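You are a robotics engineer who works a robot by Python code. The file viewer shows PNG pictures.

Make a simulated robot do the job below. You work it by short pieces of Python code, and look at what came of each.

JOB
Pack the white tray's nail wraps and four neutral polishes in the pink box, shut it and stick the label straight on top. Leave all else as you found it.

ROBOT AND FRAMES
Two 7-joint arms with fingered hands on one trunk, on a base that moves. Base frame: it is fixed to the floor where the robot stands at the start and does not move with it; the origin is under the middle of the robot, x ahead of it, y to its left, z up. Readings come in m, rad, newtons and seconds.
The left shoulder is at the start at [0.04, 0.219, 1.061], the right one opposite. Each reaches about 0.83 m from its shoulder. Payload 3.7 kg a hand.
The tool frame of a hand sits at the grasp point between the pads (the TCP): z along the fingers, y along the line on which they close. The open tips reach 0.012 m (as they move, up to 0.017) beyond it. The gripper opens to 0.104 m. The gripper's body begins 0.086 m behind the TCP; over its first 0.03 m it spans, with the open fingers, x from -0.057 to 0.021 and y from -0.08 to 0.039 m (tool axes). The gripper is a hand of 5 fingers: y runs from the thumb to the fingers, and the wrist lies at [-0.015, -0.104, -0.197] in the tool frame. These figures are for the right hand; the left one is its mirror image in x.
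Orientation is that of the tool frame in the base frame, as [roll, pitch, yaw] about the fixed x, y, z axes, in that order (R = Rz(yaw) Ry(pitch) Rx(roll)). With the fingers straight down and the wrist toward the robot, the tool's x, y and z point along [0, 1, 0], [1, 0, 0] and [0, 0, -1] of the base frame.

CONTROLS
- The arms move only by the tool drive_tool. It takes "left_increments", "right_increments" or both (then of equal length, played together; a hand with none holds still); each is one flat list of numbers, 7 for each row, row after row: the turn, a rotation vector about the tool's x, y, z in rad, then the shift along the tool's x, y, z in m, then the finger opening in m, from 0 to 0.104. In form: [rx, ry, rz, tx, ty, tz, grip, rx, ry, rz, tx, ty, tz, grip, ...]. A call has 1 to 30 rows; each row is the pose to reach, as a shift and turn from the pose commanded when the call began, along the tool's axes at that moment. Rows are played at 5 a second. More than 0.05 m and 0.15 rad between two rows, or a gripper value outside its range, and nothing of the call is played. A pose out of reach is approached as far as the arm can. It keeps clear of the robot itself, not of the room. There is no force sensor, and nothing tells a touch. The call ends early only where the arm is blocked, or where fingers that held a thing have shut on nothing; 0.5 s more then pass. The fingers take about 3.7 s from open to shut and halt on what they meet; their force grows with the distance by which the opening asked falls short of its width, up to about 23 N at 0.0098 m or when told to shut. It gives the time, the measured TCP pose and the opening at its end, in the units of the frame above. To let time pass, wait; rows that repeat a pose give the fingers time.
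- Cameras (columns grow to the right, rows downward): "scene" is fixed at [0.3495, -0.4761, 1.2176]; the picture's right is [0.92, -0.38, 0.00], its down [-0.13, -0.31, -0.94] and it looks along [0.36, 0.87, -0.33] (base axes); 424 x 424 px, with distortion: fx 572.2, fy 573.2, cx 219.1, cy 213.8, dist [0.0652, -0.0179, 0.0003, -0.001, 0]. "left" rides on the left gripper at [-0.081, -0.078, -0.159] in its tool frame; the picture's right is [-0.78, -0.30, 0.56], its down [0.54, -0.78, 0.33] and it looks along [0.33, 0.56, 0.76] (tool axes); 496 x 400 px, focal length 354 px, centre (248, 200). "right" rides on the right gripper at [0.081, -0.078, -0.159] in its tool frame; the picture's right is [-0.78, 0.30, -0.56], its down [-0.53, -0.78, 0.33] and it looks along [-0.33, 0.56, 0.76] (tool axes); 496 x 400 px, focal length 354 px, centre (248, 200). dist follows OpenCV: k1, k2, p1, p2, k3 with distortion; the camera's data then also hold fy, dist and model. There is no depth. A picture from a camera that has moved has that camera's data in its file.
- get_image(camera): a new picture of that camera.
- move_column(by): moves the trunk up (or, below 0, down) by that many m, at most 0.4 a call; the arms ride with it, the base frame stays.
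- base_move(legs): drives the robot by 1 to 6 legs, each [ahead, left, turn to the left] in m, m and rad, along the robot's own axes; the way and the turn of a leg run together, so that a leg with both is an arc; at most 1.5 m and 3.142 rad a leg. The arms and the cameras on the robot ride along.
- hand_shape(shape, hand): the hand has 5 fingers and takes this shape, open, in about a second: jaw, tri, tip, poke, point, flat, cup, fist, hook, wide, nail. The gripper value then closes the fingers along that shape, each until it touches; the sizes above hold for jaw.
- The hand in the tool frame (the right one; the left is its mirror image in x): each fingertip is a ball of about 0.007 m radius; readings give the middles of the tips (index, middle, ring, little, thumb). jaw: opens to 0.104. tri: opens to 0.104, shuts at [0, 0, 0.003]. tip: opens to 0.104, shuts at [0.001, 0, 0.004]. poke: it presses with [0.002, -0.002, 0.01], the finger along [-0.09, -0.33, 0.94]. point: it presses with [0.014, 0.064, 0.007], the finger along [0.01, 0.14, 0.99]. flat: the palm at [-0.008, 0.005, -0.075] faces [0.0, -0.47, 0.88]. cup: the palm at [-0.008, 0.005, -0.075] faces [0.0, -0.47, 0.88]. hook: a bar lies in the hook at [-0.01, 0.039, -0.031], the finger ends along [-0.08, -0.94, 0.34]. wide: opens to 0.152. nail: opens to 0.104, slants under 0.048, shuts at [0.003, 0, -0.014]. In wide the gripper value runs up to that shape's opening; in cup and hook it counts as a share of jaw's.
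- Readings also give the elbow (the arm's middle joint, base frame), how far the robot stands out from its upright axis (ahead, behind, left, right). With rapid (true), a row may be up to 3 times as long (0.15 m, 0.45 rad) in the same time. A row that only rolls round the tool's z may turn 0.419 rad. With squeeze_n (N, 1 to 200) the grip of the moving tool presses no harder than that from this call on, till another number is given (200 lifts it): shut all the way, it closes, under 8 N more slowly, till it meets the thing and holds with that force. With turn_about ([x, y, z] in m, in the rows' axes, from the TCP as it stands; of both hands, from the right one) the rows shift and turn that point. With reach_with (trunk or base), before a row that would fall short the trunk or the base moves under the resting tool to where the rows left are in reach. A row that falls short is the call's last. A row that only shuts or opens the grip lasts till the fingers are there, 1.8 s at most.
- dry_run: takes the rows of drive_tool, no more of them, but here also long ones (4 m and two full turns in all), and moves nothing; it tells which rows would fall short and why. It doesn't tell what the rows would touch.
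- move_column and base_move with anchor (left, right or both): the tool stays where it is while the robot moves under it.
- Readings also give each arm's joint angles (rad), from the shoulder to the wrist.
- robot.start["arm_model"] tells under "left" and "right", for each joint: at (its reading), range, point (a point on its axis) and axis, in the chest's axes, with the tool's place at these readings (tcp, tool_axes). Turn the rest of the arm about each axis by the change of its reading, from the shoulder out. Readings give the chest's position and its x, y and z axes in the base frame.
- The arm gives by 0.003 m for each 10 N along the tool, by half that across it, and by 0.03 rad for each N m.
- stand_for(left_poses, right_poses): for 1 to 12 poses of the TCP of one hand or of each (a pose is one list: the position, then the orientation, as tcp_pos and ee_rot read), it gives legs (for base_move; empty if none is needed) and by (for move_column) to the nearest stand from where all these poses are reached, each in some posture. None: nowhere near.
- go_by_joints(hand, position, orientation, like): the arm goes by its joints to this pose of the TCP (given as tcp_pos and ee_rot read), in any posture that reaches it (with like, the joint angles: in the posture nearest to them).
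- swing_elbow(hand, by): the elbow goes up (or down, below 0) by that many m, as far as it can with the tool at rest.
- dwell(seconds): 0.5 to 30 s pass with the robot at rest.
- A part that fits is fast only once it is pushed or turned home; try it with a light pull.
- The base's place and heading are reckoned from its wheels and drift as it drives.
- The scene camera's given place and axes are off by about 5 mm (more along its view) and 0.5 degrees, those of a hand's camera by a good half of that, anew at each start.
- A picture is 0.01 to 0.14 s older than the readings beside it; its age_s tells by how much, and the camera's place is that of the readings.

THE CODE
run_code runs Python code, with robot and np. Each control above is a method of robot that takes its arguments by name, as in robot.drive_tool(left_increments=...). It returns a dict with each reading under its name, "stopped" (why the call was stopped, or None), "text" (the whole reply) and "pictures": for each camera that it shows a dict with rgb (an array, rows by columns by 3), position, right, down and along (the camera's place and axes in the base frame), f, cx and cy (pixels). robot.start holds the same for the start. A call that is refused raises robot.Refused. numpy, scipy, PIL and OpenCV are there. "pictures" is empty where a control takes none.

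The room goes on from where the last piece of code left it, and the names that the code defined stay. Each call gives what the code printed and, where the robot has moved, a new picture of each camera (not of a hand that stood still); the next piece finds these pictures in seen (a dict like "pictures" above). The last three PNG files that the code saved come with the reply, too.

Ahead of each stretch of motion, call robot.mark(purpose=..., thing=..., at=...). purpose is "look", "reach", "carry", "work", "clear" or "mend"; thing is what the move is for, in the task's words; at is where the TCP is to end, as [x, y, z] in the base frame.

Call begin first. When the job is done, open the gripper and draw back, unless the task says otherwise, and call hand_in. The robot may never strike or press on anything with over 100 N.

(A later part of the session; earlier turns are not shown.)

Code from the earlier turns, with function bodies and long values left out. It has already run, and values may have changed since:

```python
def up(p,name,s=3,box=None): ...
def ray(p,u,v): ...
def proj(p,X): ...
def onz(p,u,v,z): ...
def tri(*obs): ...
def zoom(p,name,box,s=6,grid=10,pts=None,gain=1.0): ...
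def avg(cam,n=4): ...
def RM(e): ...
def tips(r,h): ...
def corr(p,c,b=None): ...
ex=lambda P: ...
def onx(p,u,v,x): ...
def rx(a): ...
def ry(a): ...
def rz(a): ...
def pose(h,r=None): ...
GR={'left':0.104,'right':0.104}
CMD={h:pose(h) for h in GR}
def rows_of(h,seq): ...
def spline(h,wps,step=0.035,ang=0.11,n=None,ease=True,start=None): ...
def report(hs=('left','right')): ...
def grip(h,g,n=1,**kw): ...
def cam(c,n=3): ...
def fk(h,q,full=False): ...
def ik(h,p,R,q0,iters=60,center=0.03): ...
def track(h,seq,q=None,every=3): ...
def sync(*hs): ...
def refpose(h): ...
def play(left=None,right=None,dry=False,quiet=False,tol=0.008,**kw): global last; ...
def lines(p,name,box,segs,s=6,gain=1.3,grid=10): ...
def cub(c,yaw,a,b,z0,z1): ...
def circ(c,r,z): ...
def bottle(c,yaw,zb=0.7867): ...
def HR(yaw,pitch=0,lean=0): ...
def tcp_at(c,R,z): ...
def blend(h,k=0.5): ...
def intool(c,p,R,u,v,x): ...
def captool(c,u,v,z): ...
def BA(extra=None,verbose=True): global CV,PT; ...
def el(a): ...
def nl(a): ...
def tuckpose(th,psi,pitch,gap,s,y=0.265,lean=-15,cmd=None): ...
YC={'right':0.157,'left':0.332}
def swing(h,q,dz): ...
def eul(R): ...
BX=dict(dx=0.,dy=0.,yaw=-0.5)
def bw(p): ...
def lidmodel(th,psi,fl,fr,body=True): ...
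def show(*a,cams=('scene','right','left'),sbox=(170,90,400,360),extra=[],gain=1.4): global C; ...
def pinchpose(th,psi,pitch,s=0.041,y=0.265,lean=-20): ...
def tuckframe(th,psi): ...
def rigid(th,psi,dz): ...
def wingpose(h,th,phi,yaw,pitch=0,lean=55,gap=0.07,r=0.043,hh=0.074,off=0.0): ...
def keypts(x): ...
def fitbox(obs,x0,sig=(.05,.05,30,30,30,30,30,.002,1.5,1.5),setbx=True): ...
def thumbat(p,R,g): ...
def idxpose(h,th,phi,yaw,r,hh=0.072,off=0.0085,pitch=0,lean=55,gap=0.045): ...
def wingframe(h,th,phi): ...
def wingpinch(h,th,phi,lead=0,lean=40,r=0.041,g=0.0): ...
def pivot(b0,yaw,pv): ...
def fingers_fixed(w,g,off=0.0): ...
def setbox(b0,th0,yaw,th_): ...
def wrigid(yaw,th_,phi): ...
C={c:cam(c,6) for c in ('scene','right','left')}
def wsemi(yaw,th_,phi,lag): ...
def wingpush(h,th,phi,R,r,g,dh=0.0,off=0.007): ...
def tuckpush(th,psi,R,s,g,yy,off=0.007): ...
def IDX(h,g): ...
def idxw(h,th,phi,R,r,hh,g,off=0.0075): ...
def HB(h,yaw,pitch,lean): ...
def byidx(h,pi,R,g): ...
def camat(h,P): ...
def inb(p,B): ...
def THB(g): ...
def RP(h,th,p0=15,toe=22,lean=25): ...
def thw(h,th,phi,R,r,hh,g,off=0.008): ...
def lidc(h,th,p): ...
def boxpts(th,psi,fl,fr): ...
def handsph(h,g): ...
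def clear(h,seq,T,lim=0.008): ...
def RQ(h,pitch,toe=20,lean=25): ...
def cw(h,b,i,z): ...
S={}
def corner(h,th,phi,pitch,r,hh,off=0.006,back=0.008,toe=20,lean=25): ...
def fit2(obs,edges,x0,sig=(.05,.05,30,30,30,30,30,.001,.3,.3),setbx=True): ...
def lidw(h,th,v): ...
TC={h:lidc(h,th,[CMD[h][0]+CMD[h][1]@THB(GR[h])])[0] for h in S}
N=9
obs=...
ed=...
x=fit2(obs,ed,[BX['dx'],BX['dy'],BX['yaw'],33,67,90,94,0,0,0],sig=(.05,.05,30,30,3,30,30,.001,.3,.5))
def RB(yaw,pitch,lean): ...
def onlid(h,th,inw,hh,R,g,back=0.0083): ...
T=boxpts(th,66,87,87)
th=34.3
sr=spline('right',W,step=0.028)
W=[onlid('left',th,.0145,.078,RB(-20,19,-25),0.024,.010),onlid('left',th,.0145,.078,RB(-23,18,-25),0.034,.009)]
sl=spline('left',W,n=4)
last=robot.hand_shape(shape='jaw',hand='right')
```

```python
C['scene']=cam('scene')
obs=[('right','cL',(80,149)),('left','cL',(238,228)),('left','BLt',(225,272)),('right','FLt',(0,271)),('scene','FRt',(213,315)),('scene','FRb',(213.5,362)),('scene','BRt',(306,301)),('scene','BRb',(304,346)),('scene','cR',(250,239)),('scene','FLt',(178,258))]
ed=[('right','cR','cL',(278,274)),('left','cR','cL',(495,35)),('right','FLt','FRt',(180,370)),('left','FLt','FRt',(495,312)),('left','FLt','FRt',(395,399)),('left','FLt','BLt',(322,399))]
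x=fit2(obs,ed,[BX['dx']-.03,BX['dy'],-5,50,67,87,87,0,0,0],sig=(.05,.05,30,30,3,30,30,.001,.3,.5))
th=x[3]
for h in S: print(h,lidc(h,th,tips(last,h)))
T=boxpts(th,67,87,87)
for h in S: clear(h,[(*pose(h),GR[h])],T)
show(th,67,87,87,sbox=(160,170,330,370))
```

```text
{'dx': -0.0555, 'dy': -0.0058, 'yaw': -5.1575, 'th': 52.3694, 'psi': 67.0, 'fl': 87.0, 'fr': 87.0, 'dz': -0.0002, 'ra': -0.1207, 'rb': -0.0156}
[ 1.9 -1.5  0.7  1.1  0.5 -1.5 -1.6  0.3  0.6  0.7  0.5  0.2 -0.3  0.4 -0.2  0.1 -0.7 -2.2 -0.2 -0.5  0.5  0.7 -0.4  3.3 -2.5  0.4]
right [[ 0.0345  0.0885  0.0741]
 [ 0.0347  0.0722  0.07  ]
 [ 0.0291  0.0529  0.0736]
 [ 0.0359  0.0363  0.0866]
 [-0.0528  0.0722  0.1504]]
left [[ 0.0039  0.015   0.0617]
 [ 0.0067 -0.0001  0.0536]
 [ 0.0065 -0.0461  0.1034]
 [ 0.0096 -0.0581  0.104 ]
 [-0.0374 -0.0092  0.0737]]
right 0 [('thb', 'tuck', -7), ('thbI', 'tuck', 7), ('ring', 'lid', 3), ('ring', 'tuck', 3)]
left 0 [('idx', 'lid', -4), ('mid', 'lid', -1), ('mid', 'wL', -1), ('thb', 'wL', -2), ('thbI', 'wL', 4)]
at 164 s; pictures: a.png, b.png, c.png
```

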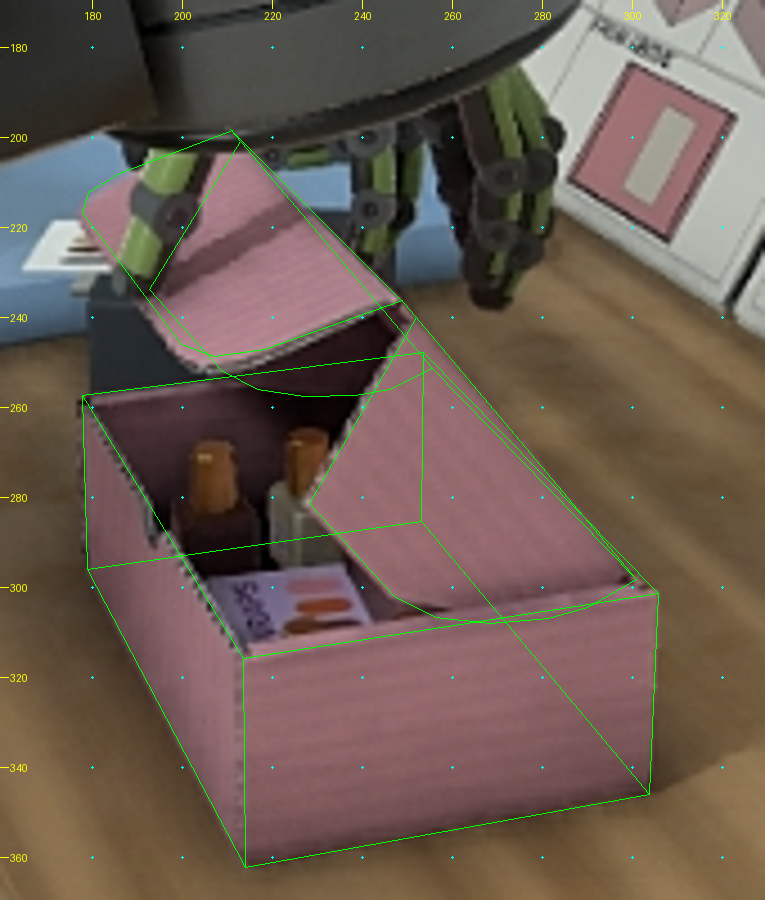

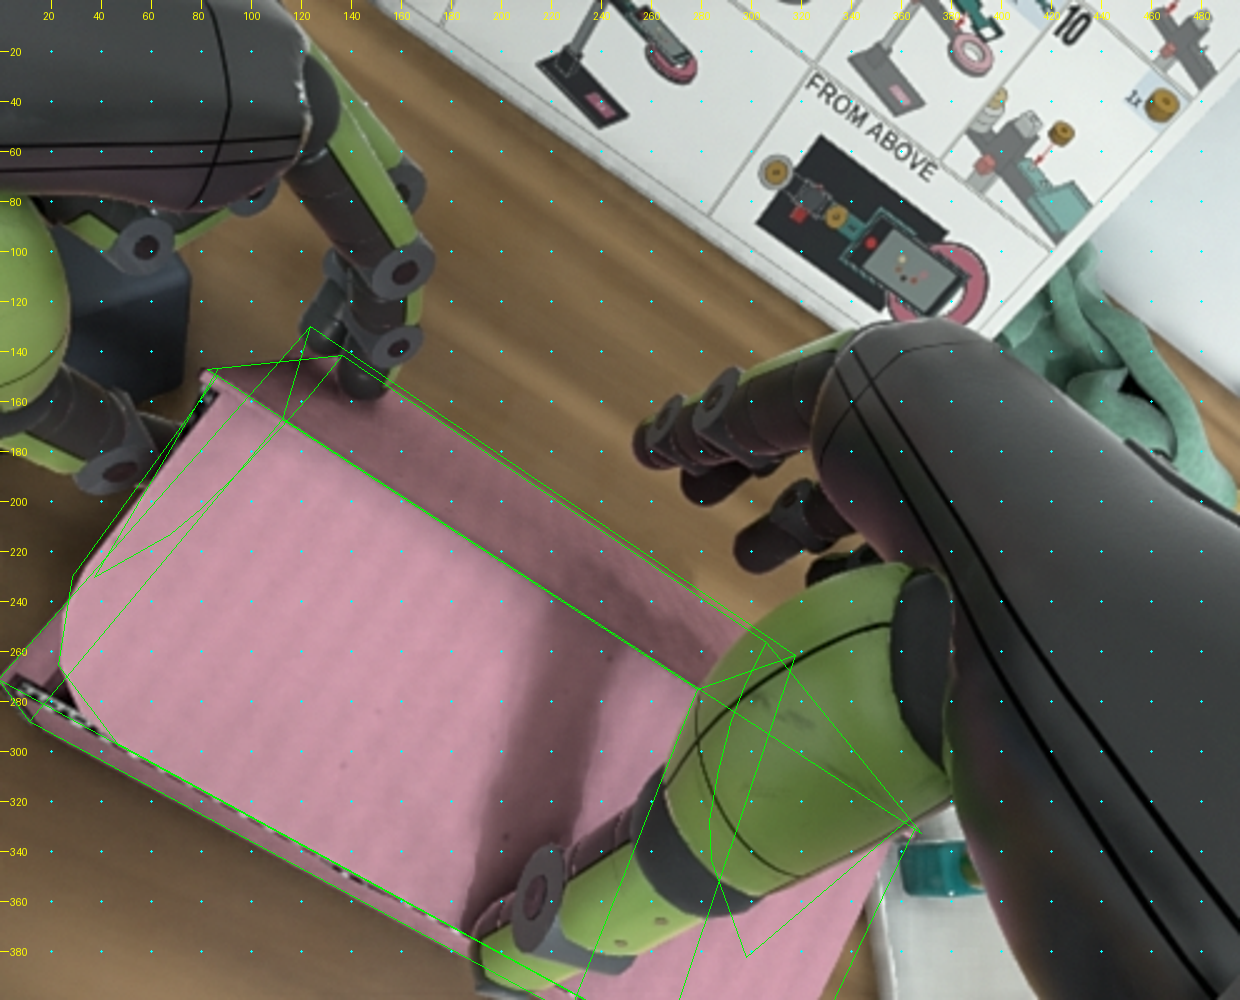

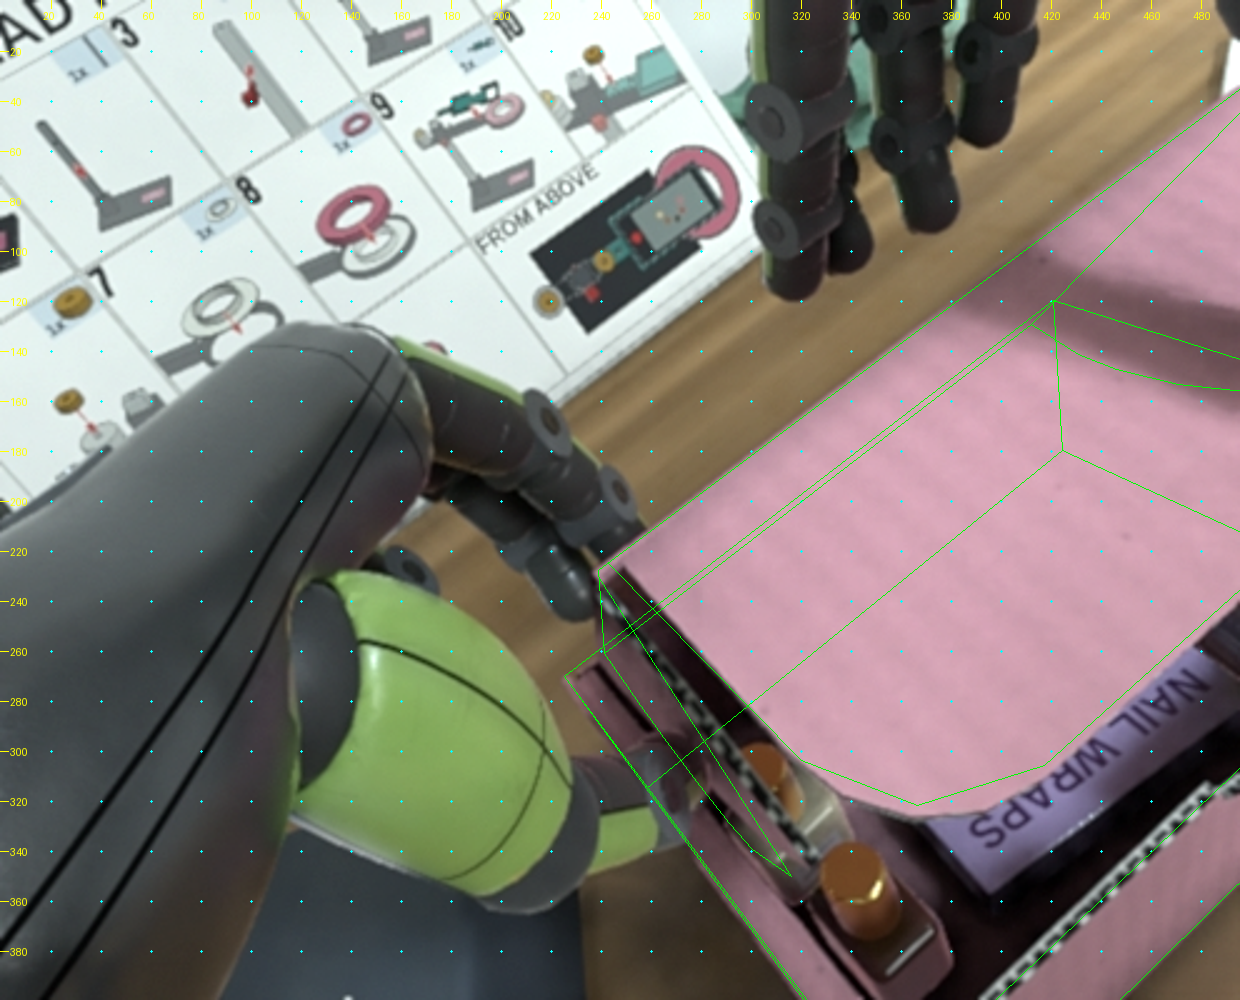

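```python
_hs=handsph
SH={'left':'tri','right':'jaw'}
def handsph(h,g):
    D=_hs(h,g)
    if SH[h]=='jaw':
        s=1 if h=='right' else -1; y=g/2+0.007
        for k in ('ring','ringP','lit'): D.pop(k)
        D['idx']=(np.array([s*.006,y,.0035]),.007); D['mid']=(np.array([-s*.011,y,.004]),.007); D['ring']=(np.array([-s*.028,y+.001,0]),.007); D['lit']=(np.array([-s*.043,y,-.015]),.007)
    return D
def straddle(th,psi,s,hf,yy=0.245,lean=4,ot=0.0083,of=0.0083):
    c,F=tuckframe(th,psi); t=c+F@[ot,yy-0.245,s]; f=lidw('right',th,[of,yy-YC['right'],hf])
    d=(f-t)@rz(BX['yaw']); pitch=np.degrees(np.arctan2(d[2],d[0])); g=np.linalg.norm(d)-0.0145
    R=RB(0,pitch,lean); return (t-R@THB(g),R,g)
B1=dict(BX); B2=dict(dx=-0.032,dy=-0.007,yaw=0.0)
w1=straddle(52.4,74,0.042,0.090)
sr=spline('right',[(0.5*(CMD['right'][0]+w1[0])+[0,0,0.002],RB(2,-7,5),0.078),w1],n=8,ease=False)+[w1]
Ts=[boxpts(52.4,74,90,87)]*len(sr); n0=len(sr)
N=9
for i in range(1,N+1):
    t=i/N; t=t-0.6*np.sin(2*np.pi*t)/(2*np.pi)
    BX.update({k:B1[k]+(B2[k]-B1[k])*t for k in B1}); a=52.4+(33.5-52.4)*t
    sr.append(straddle(a,74+6*t,0.042,0.090-0.006*t)); Ts.append(boxpts(a,74+6*t,87,87))
print(np.round([s[2] for s in sr],3)); print(np.round([s[0] for s in sr],3)[[0,4,8,12,17]])
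clear('right',sr,Ts,0.003); track('right',sr,every=8)
RA=HR(0,-15,-40); pa=np.array([0.777,0.238,0.836])-RA@THB(0.034)
W=[(np.array([0.70,0.338,0.905]),HR(-21,14,-27),0.034),(np.array([0.75,0.335,0.91]),HR(-12,3,-32),0.034),(np.array([0.80,0.29,0.885]),HR(-3,-10,-38),0.034),(pa,RA,0.034)]
sl=[(*CMD['left'],GR['left'])]*(n0)+spline('left',W,step=0.025)
Ts+= [Ts[-1]]*(len(sl)-len(Ts)); print(len(sl))
clear('left',sl[n0:],Ts[n0:],0.006); track('left',sl,every=10)
play(left=sl,right=sr,dry=True)
```

```text
[0.098 0.092 0.086 0.081 0.075 0.069 0.063 0.057 0.057 0.057 0.057 0.058 0.058 0.059 0.059 0.059 0.06  0.06 ]
[[0.654 0.231 0.937]
 [0.651 0.236 0.939]
 [0.649 0.241 0.938]
 [0.649 0.24  0.924]
 [0.653 0.238 0.903]]
right 0 [('thb', 'tuck', 1)]
right 1 [('thb', 'tuck', 2)]
right 2 [('thb', 'tuck', 2)]
right 3 [('thb', 'tuck', 2)]
right 4 [('thb', 'tuck', 2)]
right 5 [('thb', 'tuck', 2)]
right 6 [('thb', 'tuck', 1)]
right 7 [('idx', 'lid', 0), ('mid', 'lid', -1), ('thb', 'tuck', 0), ('ring', 'lid', 1)]
right 8 [('idx', 'lid', 0), ('mid', 'lid', -1), ('thb', 'tuck', 0), ('ring', 'lid', 1)]
right 9 [('idx', 'lid', 0), ('mid', 'lid', -1), ('thb', 'tuck', 0), ('ring', 'lid', 1)]
right 10 [('idx', 'lid', 0), ('mid', 'lid', -1), ('thb', 'tuck', 0), ('ring', 'lid', 1)]
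right 11 [('idx', 'lid', 0), ('mid', 'lid', -1), ('thb', 'tuck', 0), ('ring', 'lid', 1)]
right 12 [('idx', 'lid', 0), ('mid', 'lid', -1), ('thb', 'tuck', 0), ('ring', 'lid', 1)]
right 13 [('idx', 'lid', 0), ('mid', 'lid', -1), ('thb', 'tuck', 0), ('ring', 'lid', 2)]
right 14 [('idx', 'lid', 0), ('mid', 'lid', -1), ('thb', 'tuck', 0), ('ring', 'lid', 1)]
right 15 [('idx', 'lid', 0), ('mid', 'lid', -1), ('thb', 'tuck', 0), ('ring', 'lid', 1)]
right 16 [('idx', 'lid', 0), ('mid', 'lid', -1), ('thb', 'tuck', 0), ('ring', 'lid', 1)]
right 17 [('idx', 'lid', 0), ('mid', 'lid', -1), ('thb', 'tuck', 0), ('ring', 'lid', 2)]
0 [ 1.84  0.23 -1.65  1.68 -1.88  1.38 -1.58] 0.0 elbow [ 0.5  -0.09  1.15] wrist [0.56 0.19 1.14]
8 [ 1.9   0.13 -1.71  1.51 -1.66  1.4  -1.62] 0.0 elbow [ 0.5  -0.06  1.16] wrist [0.59 0.22 1.15]
16 [ 1.91  0.16 -1.85  1.79 -2.06  1.3  -1.35] 0.0 elbow [ 0.5  -0.07  1.16] wrist [0.53 0.21 1.09]
17 [ 1.91  0.16 -1.85  1.81 -2.09  1.3  -1.33] 0.0 elbow [ 0.5  -0.07  1.16] wrist [0.53 0.21 1.08]
21
left 0 [('idx', 'lid', 1), ('mid', 'lid', 3), ('mid', 'wL', 3), ('thb', 'wL', 1)]
0 [ 1.69  1.05 -1.79  1.92  1.33 -0.48  0.67] 0.0 elbow [0.38 0.66 1.08] wrist [0.58 0.45 1.04]
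10 [ 1.5   1.07 -1.54  1.85  1.54 -0.56  0.47] 0.0 elbow [0.37 0.67 1.05] wrist [0.59 0.48 1.04]
20 [ 1.38  0.49 -1.44  1.11  1.65 -0.83  0.83] 0.0 elbow [0.49 0.53 1.01] wrist [0.74 0.38 1.  ]
21 rows: every row is in reach
left fingertips at the last pose, as now bent (base frame): [[0.824, 0.231, 0.829], [0.822, 0.244, 0.818], [0.801, 0.294, 0.86], [0.8, 0.307, 0.858], [0.777, 0.239, 0.836]]
right fingertips at the last pose, as now bent (base frame): [[0.711, 0.244, 0.907], [0.712, 0.227, 0.905], [0.704, 0.208, 0.905], [0.698, 0.193, 0.919], [0.594, 0.238, 0.894]]
at 164 s; pictures: scene
```

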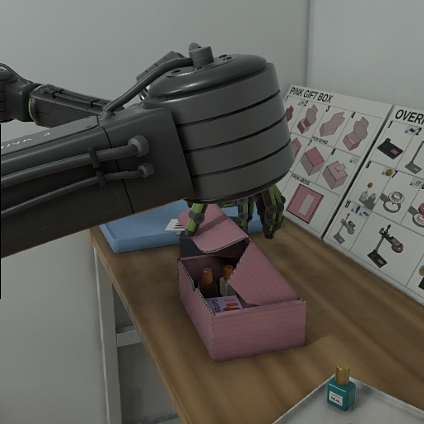

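```python
robot.mark(purpose="work",thing="lid of the pink box",at=sr[-1][0].tolist())
play(left=sl[1:],right=sr[:8]+sr[9:],squeeze_n=20)
th=33.5
show(th,80,87,87,sbox=(160,170,350,370))
```

```text
>> left joints allow a turn about the tool's z of: [1.047, -1.047]
>> right joints allow a turn about the tool's z of: [2.269, -1.047]
left tcp [0.7999 0.2407 0.8345] err mm [-1.4  0.8  2.6] rot err [ 0.  -0.2 -0.2] gap 0.0357 q [1.587, 0.492, -1.824, 1.131, 1.969, -0.66, 0.784] elbow [0.4875, 0.5279, 1.0603]
right tcp [0.6521 0.2381 0.9035] err mm [-0.5  0.3  0.7] rot err [ 0.3  0.2 -0.1] gap 0.06 q [1.833, 0.183, -1.763, 1.808, -2.135, 1.381, -1.381] elbow [0.506, -0.0814, 1.1406]
at 168 s; pictures: scene, right, left, a.png, b.png, c.png
```

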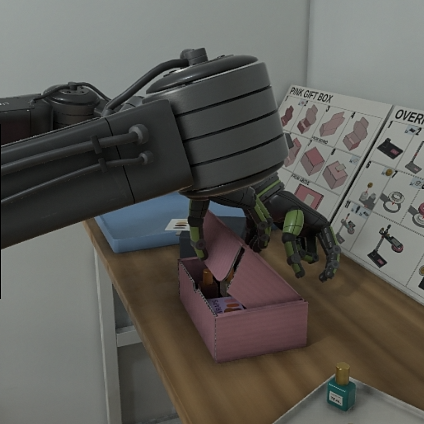

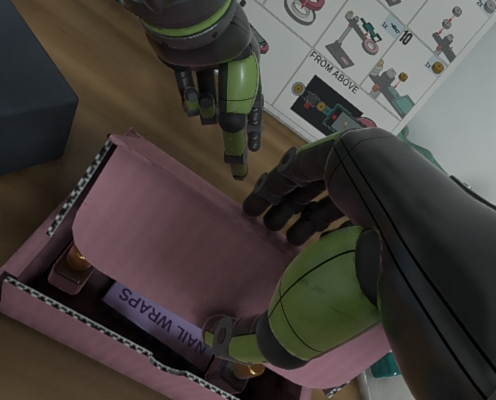

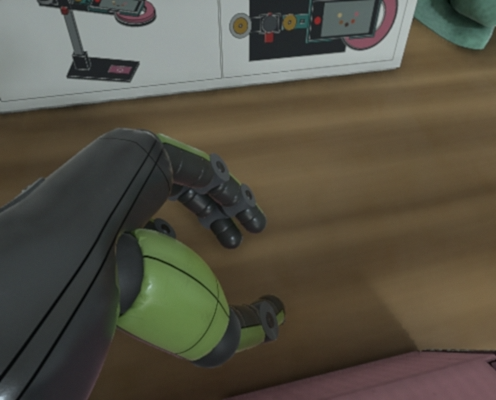

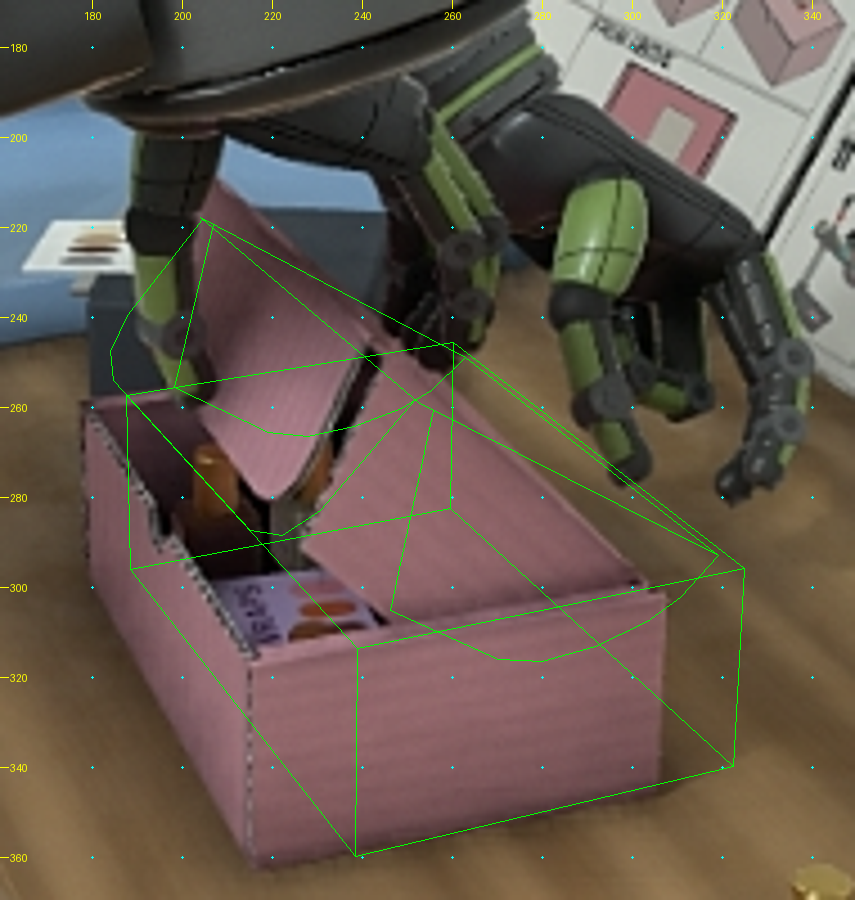

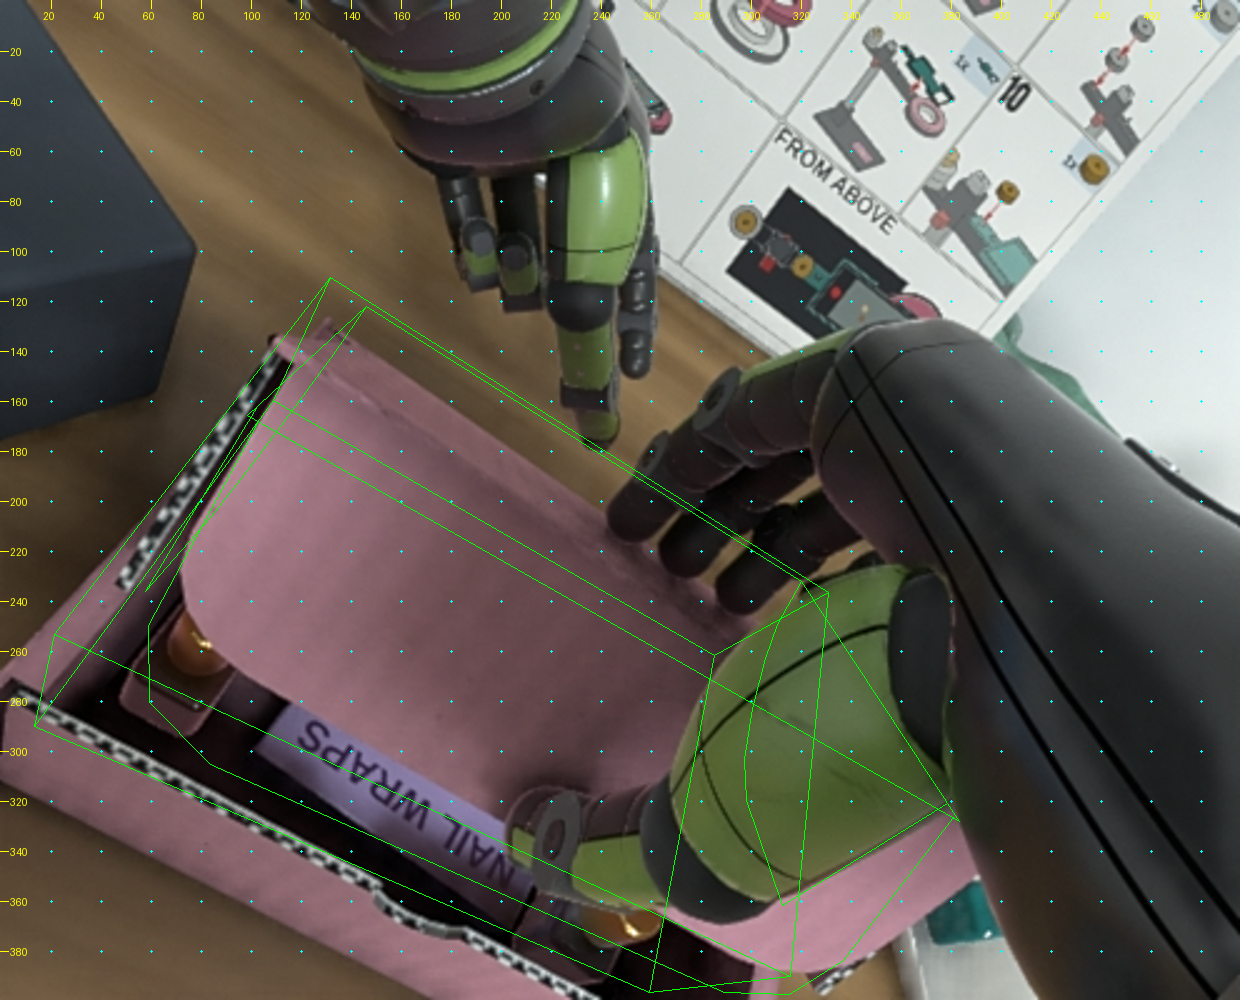

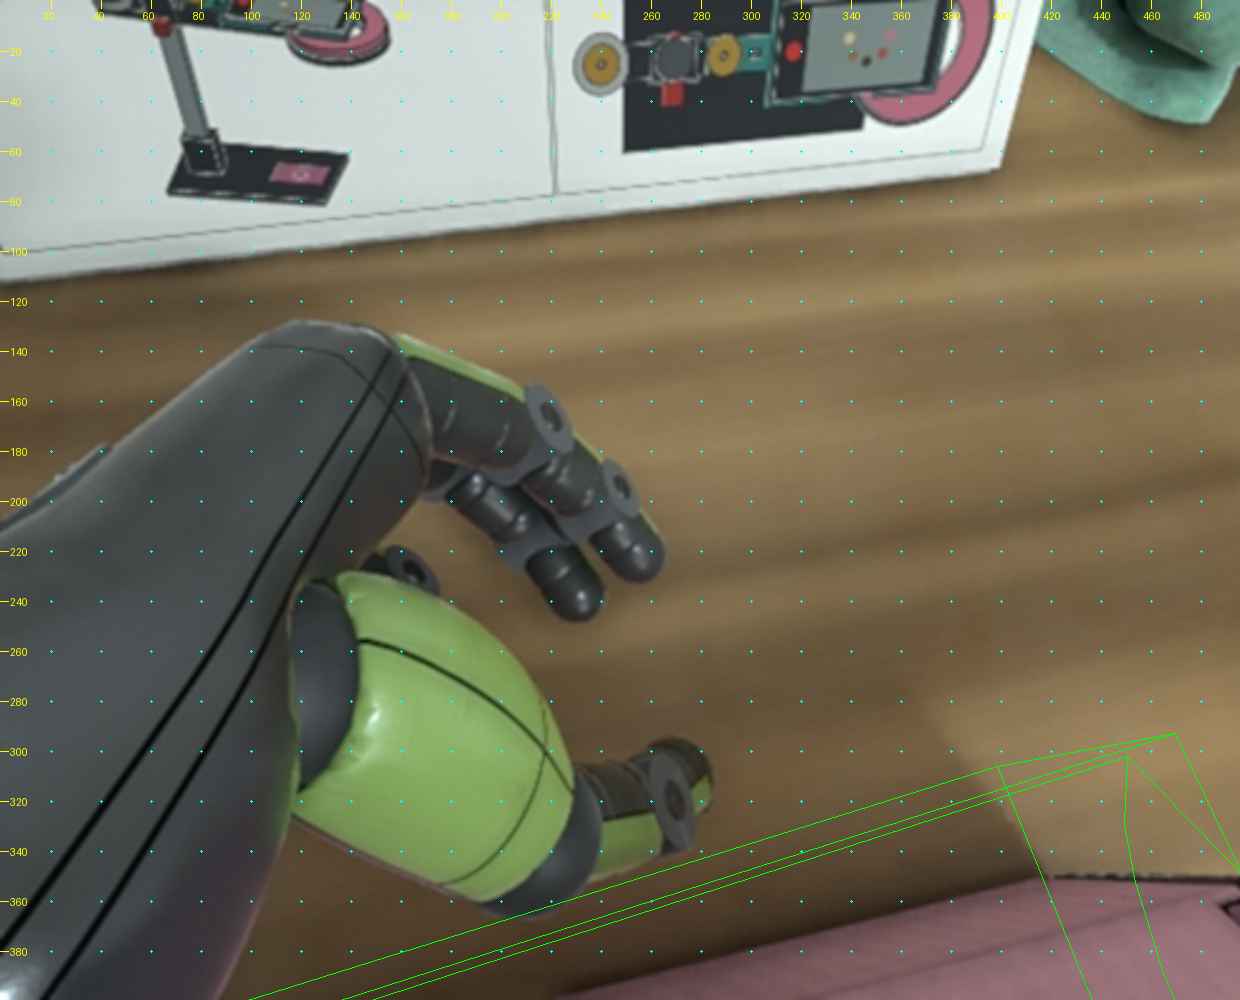

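```python
obs=[('right','cL',(109,134)),('right','wL2',(48,233)),('right','BLt',(129,127)),('right','nL',(150,353)),('right','nR',(186,371)),('right','tL',(93,268)),('left','BRb',(420,350)),('scene','FRt',(215,315)),('scene','FRb',(215,362)),('scene','BRt',(307.5,301)),('scene','BRb',(305.5,345)),('scene','cR',(243,246)),('scene','FLt',(178,259)),('scene','wR2',(226,290))]
ed=[('right','FLt','FRt',(8,278)),('left','BRb','BLb',(222,399)),('right','tL','tR',(200,325)),('scene','tL','tR',(210,270))]
x=fit2(obs,ed,[-.055,-.006,-4,46,105,87,87,0,0,0],sig=(.05,.05,30,30,30,30,30,.001,.3,.5))
th,psi=x[3],x[4]
print(lidc('right',th,tips(last,'right')))
c,F=tuckframe(th,psi); print('thumb in tuck frame',(tips(last,'right')[4]-c)@F)
print(last['right_fingertips'])
show(th,psi,x[5],x[6],sbox=(160,170,330,370),cams=('scene','right'))
```

```text
{'dx': -0.0544, 'dy': -0.0064, 'yaw': -4.4545, 'th': 45.0213, 'psi': 109.0878, 'fl': 88.7882, 'fr': 91.9759, 'dz': -0.0001, 'ra': 0.0524, 'rb': 0.6803}
[-1.  -0.5 -0.3  0.5  0.2 -1.1 -1.5 -1.3 -0.4  0.6  2.8 -0.5  1.1 -0.2  1.4  0.5  1.   0.1  0.3  0.7 -0.3  1.3  0.8 -0.5  0.4 -1.8  0.5 -0.3 -0.9
 -0.3 -2.3  0.6]
[[ 0.0054  0.095   0.0689]
 [ 0.0058  0.0783  0.067 ]
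 [ 0.0066  0.0619  0.0713]
 [ 0.0147  0.0455  0.0767]
 [-0.051   0.0829  0.1157]]
thumb in tuck frame [ 0.0079 -0.0051  0.0513]
[[0.0058, 0.0359, 0.0047], [-0.011, 0.0361, 0.0045], [-0.0268, 0.0329, -0.0007], [-0.0426, 0.0347, -0.0113], [-0.0006, -0.0381, 0.0022]]
at 168 s; pictures: a.png, b.png
```

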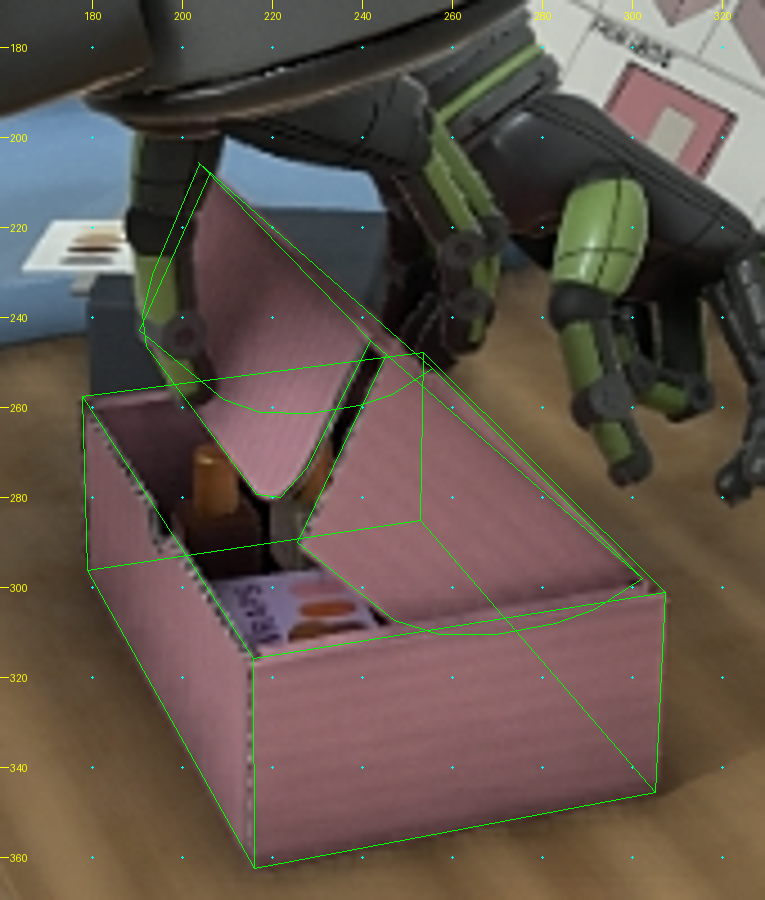

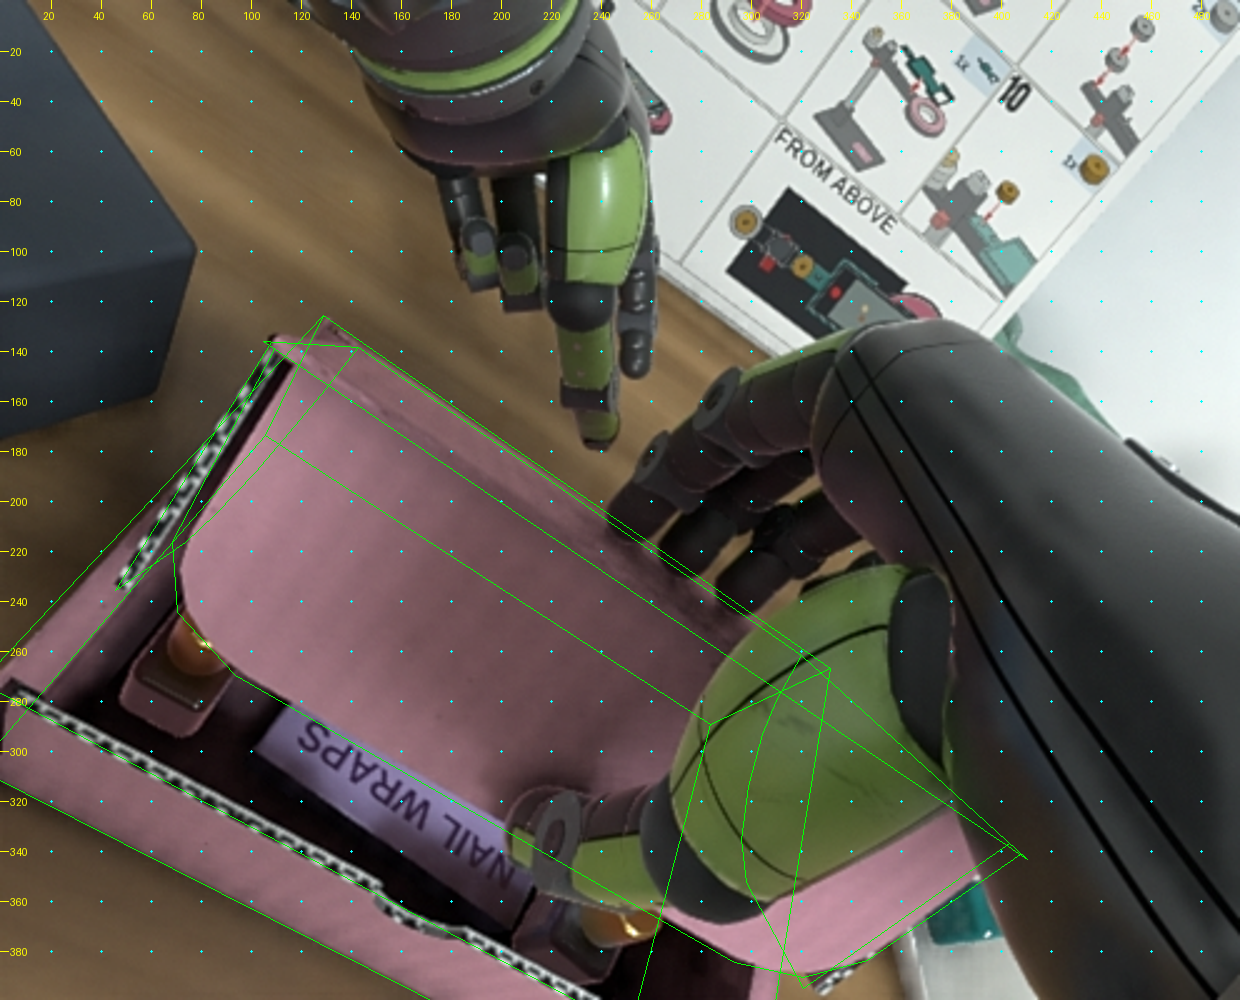

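```python
pa=bw([0.7885+0.0095,0.243,0.835])-RA@THB(0.034)
sl=spline('left',[(pa,RA,0.034)],n=5)
sr=[];N=8; R0=CMD['right'][1]
for i in range(1,N+1):
    t=i/N; t=t-0.6*np.sin(2*np.pi*t)/(2*np.pi)
    p,R,g=straddle(45.3+(30.5-45.3)*t,109+2*t,0.051-0.008*t,0.068+0.002*t,yy=0.240+0.003*t,ot=0.0075,of=0.005)
    tt=p+R@THB(g); R=rz(4.4*(1-t))@R; sr.append((tt-R@THB(g),R,g))
print(CMD['right'][0],np.round([np.r_[s[0],s[2]] for s in sr],4))
robot.mark(purpose="work",thing="front flap of the pink box's lid",at=sr[-1][0].tolist())
play(left=sl,right=sr)
th,psi=30.5,111
show(th,psi,88,90,sbox=(160,190,330,370))
```

```text
[0.6526 0.2378 0.9028] [[0.651  0.2376 0.9022 0.0583]
 [0.6499 0.2377 0.9005 0.0576]
 [0.6483 0.2378 0.8978 0.0566]
 [0.6464 0.238  0.8943 0.0554]
 [0.6446 0.2382 0.8908 0.0542]
 [0.6433 0.2383 0.8879 0.0532]
 [0.6425 0.2384 0.8861 0.0526]
 [0.642  0.2385 0.885  0.0523]]
>> left joints allow a turn about the tool's z of: [1.396, -1.396]
>> right joints allow a turn about the tool's z of: [4.712, -1.222]
left tcp [0.7677 0.2323 0.8323] err mm [ 0.2 -0.5  1.4] rot err [ 0.  -0.4 -0.2] gap 0.033 q [1.648, 0.55, -1.923, 1.326, 1.883, -0.565, 0.955] elbow [0.4801, 0.5461, 1.0769]
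right tcp [0.6429 0.2383 0.887 ] err mm [ 0.9 -0.2  2. ] rot err [-0.  -0.1  0.1] gap 0.0539 q [1.815, 0.12, -1.845, 1.902, -2.318, 1.508, -1.148] elbow [0.5086, -0.0555, 1.1345]
at 171 s; pictures: scene, right, left, a.png, b.png, c.png
```

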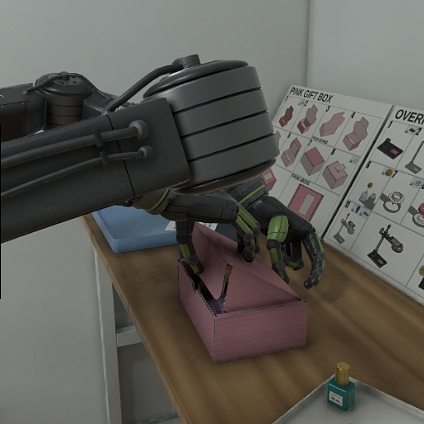

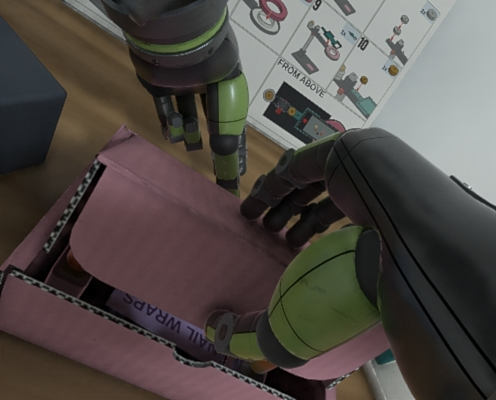

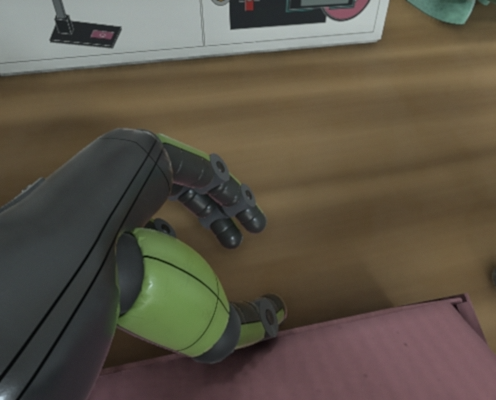

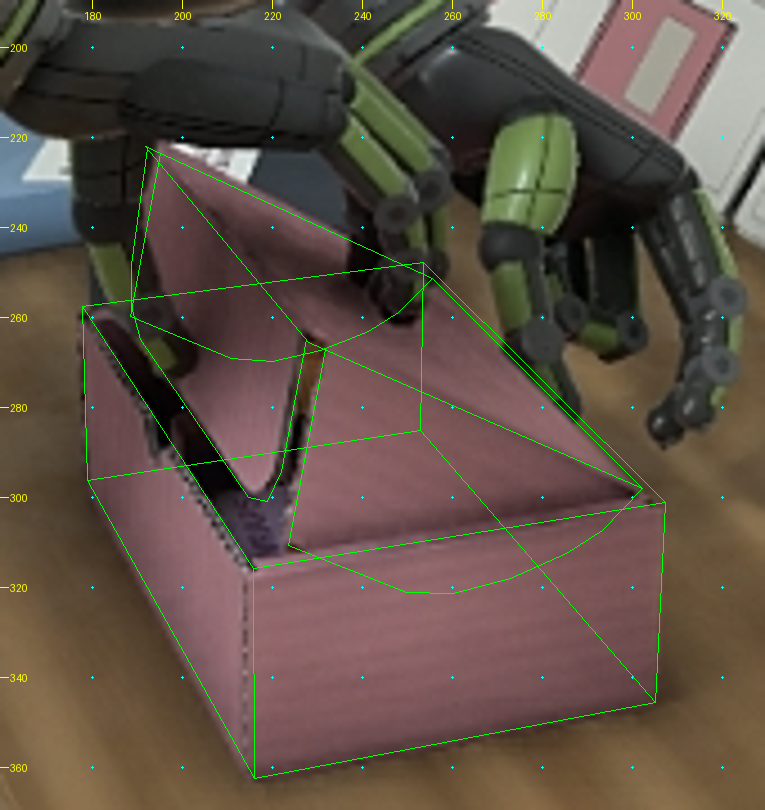

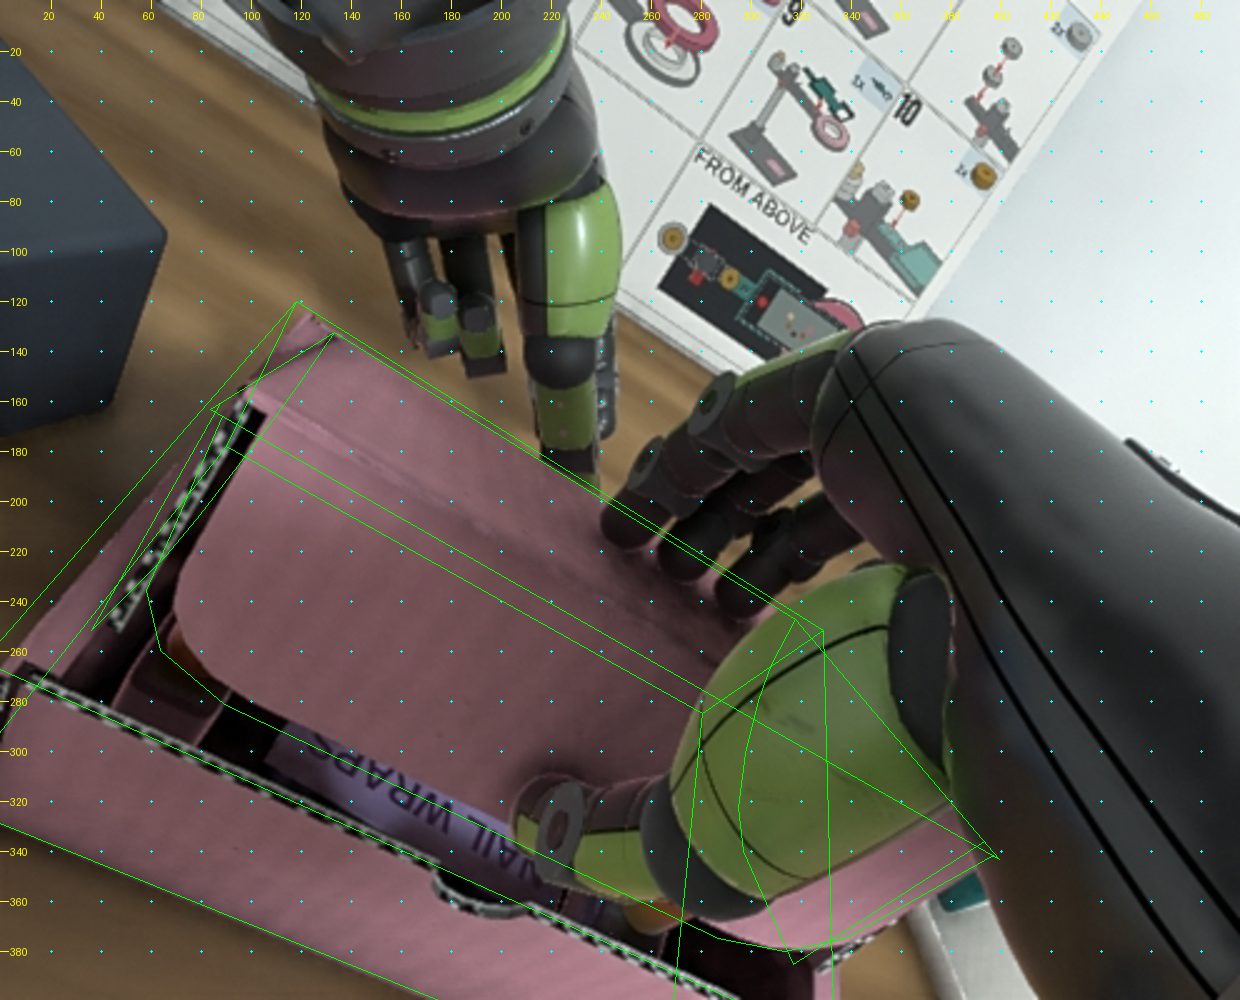

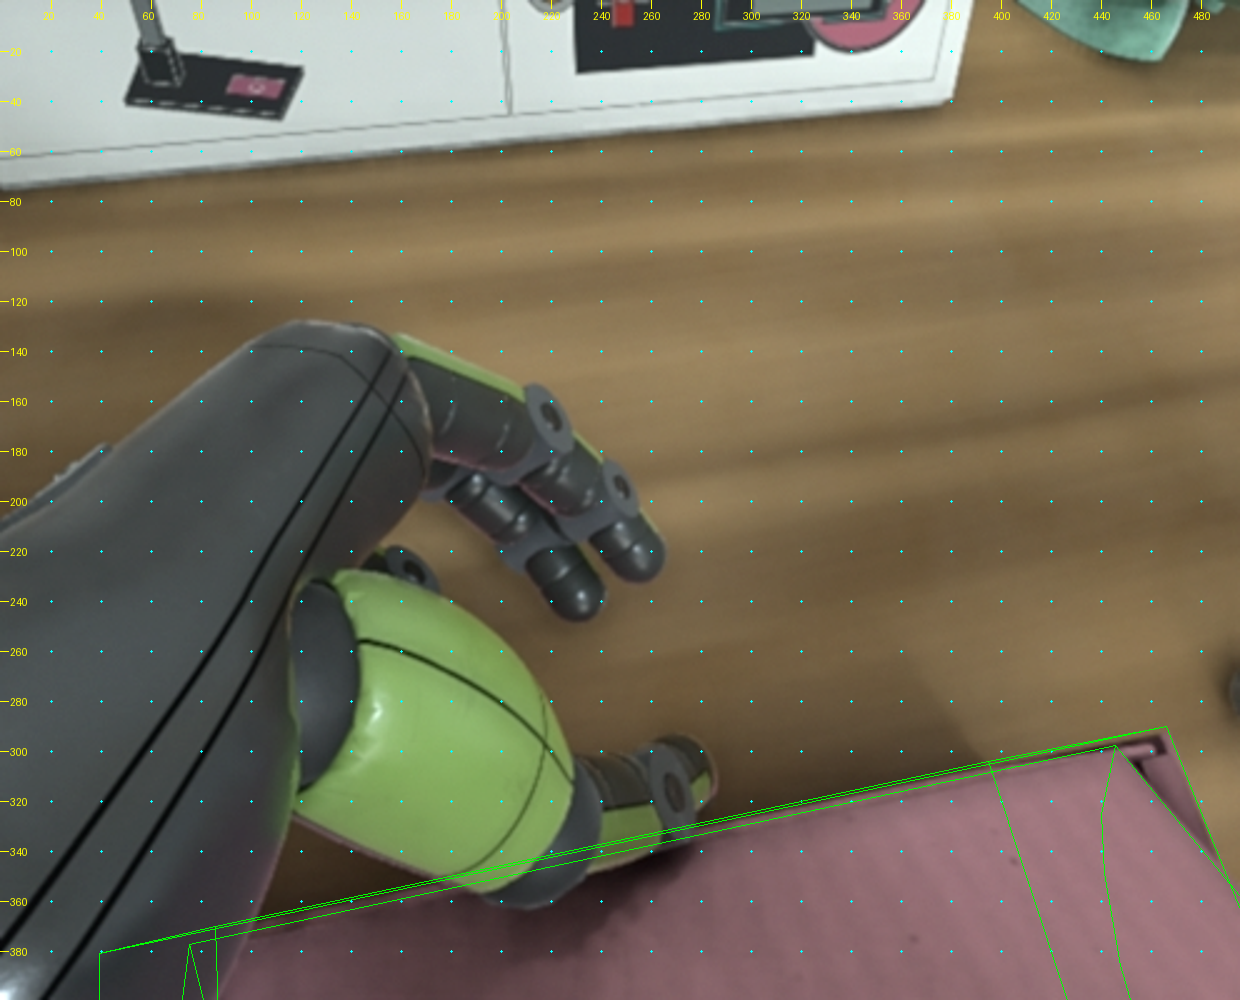

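```python
sr=[]
for a,ps,s_ in [(29.5,110.5,.0425),(27.5,109.5,.041),(25,108,.039),(22.5,106,.037),(20.5,104,.035)]:
    sr.append(straddle(a,ps,s_,0.070,yy=0.243,ot=0.0075,of=0.005))
def presspose(th,hf,fw,ht,yy=0.243,of=0.005):
    t=bw([0.787-fw,yy,0.851+ht]); f=lidw('right',th,[of,yy-YC['right'],hf]); d=(f-t)@rz(BX['yaw'])
    g=np.linalg.norm(d)-0.0145; R=RB(0,np.degrees(np.arctan2(d[2],d[0])),4); return (t-R@THB(g),R,g)
for a,hf,fw in [(17.5,.072,.135),(14,.075,.142),(10,.078,.147),(6,.080,.150),(3,.081,.151),(0.5,.082,.152),(-1,.082,.152)]:
    sr.append(presspose(a,hf,fw,0.011))
print(np.round([np.r_[s[0],s[2]] for s in sr],4))
robot.mark(purpose="work",thing="lid of the pink box",at=sr[-1][0].tolist())
play(right=sr)
th,psi=0,90
show(th,psi,88,90,sbox=(160,190,330,370))
print(tips(last,'right'))
```

```text
[[0.6413 0.2386 0.8837 0.0524]
 [0.64   0.2387 0.8814 0.0524]
 [0.6385 0.2388 0.8785 0.0524]
 [0.637  0.2389 0.8756 0.0528]
 [0.6358 0.239  0.8735 0.053 ]
 [0.6311 0.2394 0.8727 0.0551]
 [0.6255 0.2398 0.871  0.057 ]
 [0.621  0.2401 0.8687 0.0569]
 [0.6182 0.2404 0.8662 0.0565]
 [0.6171 0.2404 0.8641 0.0559]
 [0.6161 0.2405 0.8623 0.0557]
 [0.6161 0.2405 0.8612 0.0558]]
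STOPPED None clock: 173.6
left_tcp_pos: [0.7665, 0.2315, 0.8312]
left_ee_rot: [-2.813, 0.671, 1.777]
left_finger_gap: 0.0341
left_shape: tri
left_fingertips: [[-0.009, 0.0243, 0.0035], [0.009, 0.0237, 0.0037], [0.0253, -0.0072, -0.0544], [0.0359, -0.0085, -0.0608], [-0.0003, -0.0253, 0.0026]]
left_joint angles: [1.644, 0.548, -1.923, 1.323, 1.883, -0.564, 0.953]
left_elbow: [0.4814, 0.5446, 1.0755]
right_tcp_pos: [0.6252, 0.2391, 0.8801]
right_ee_rot: [-3.104, -0.071, 1.483]
right_finger_gap: 0.0608
right_shape: jaw
right_fingertips: [[0.0063, 0.0356, 0.0044], [-0.0111, 0.0399, 0.0034], [-0.0268, 0.0342, -0.0005], [-0.0432, 0.0367, -0.0119], [0.0004, -0.0356, 0.0032]]
right_joint angles: [1.782, 0.157, -1.728, 1.773, -2.009, 1.438, -1.356]
right_elbow: [0.5103, -0.0709, 1.1245]
right joints allow a turn about the tool's z of: [1.92, -1.222]
trunk travel left (down, up): [-0.298, 0.174]
robot x, y, heading: [0.1604, 0.1772, -0.003]
stands out: [0.672, 0.399, 0.445, 0.304]
chest position: [0.162, 0.1764, 1.0613]
chest axes: [[1.0, -0.0002, -0.0009], [0.0002, 1.0, -0.0001], [0.0009, 0.0001, 1.0]]
right tcp [0.6252 0.2391 0.8801] err mm [ 9.1 -1.4 18.9] rot err [-0.2 -3.9 -0.4] gap 0.0608 q [1.782, 0.157, -1.728, 1.773, -2.009, 1.438, -1.356] elbow [0.5103, -0.0709, 1.1245]
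Traceback (most recent call last):
  File "code99", line 12, in <module>
    play(right=sr)
    ~~~~^^^^^^^^^^
  File "code15", line 22, in play
    raise RuntimeError('stopped')
RuntimeError: stopped
at 174 s; pictures: scene, right
```

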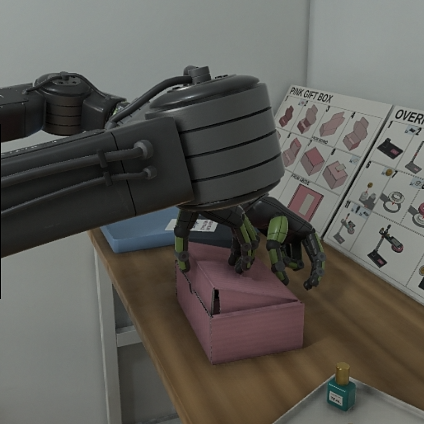

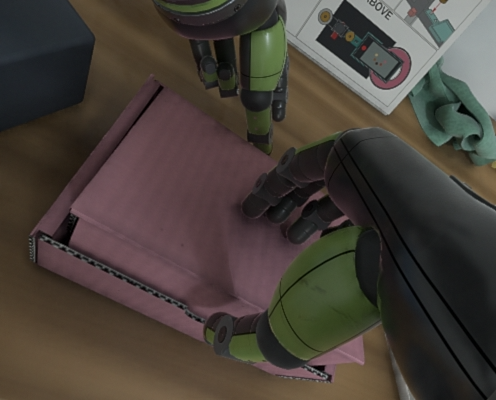

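```python
C={c:cam(c) for c in ('scene','right','left')}
zoom(C['scene'],'a.png',(165,220,325,375),7,grid=20,gain=1.7)
zoom(C['right'],'b.png',(0,50,400,400),3,grid=20,gain=1.7)
zoom(C['left'],'c.png',(0,200,496,400),2.5,grid=20,gain=1.7)
print(tips(last,'right'))
```

```text
[[0.6611 0.2427 0.8748]
 [0.6639 0.2249 0.8744]
 [0.6569 0.2095 0.8774]
 [0.6583 0.1922 0.8875]
 [0.5897 0.2428 0.8783]]
at 174 s; pictures: a.png, b.png, c.png
```

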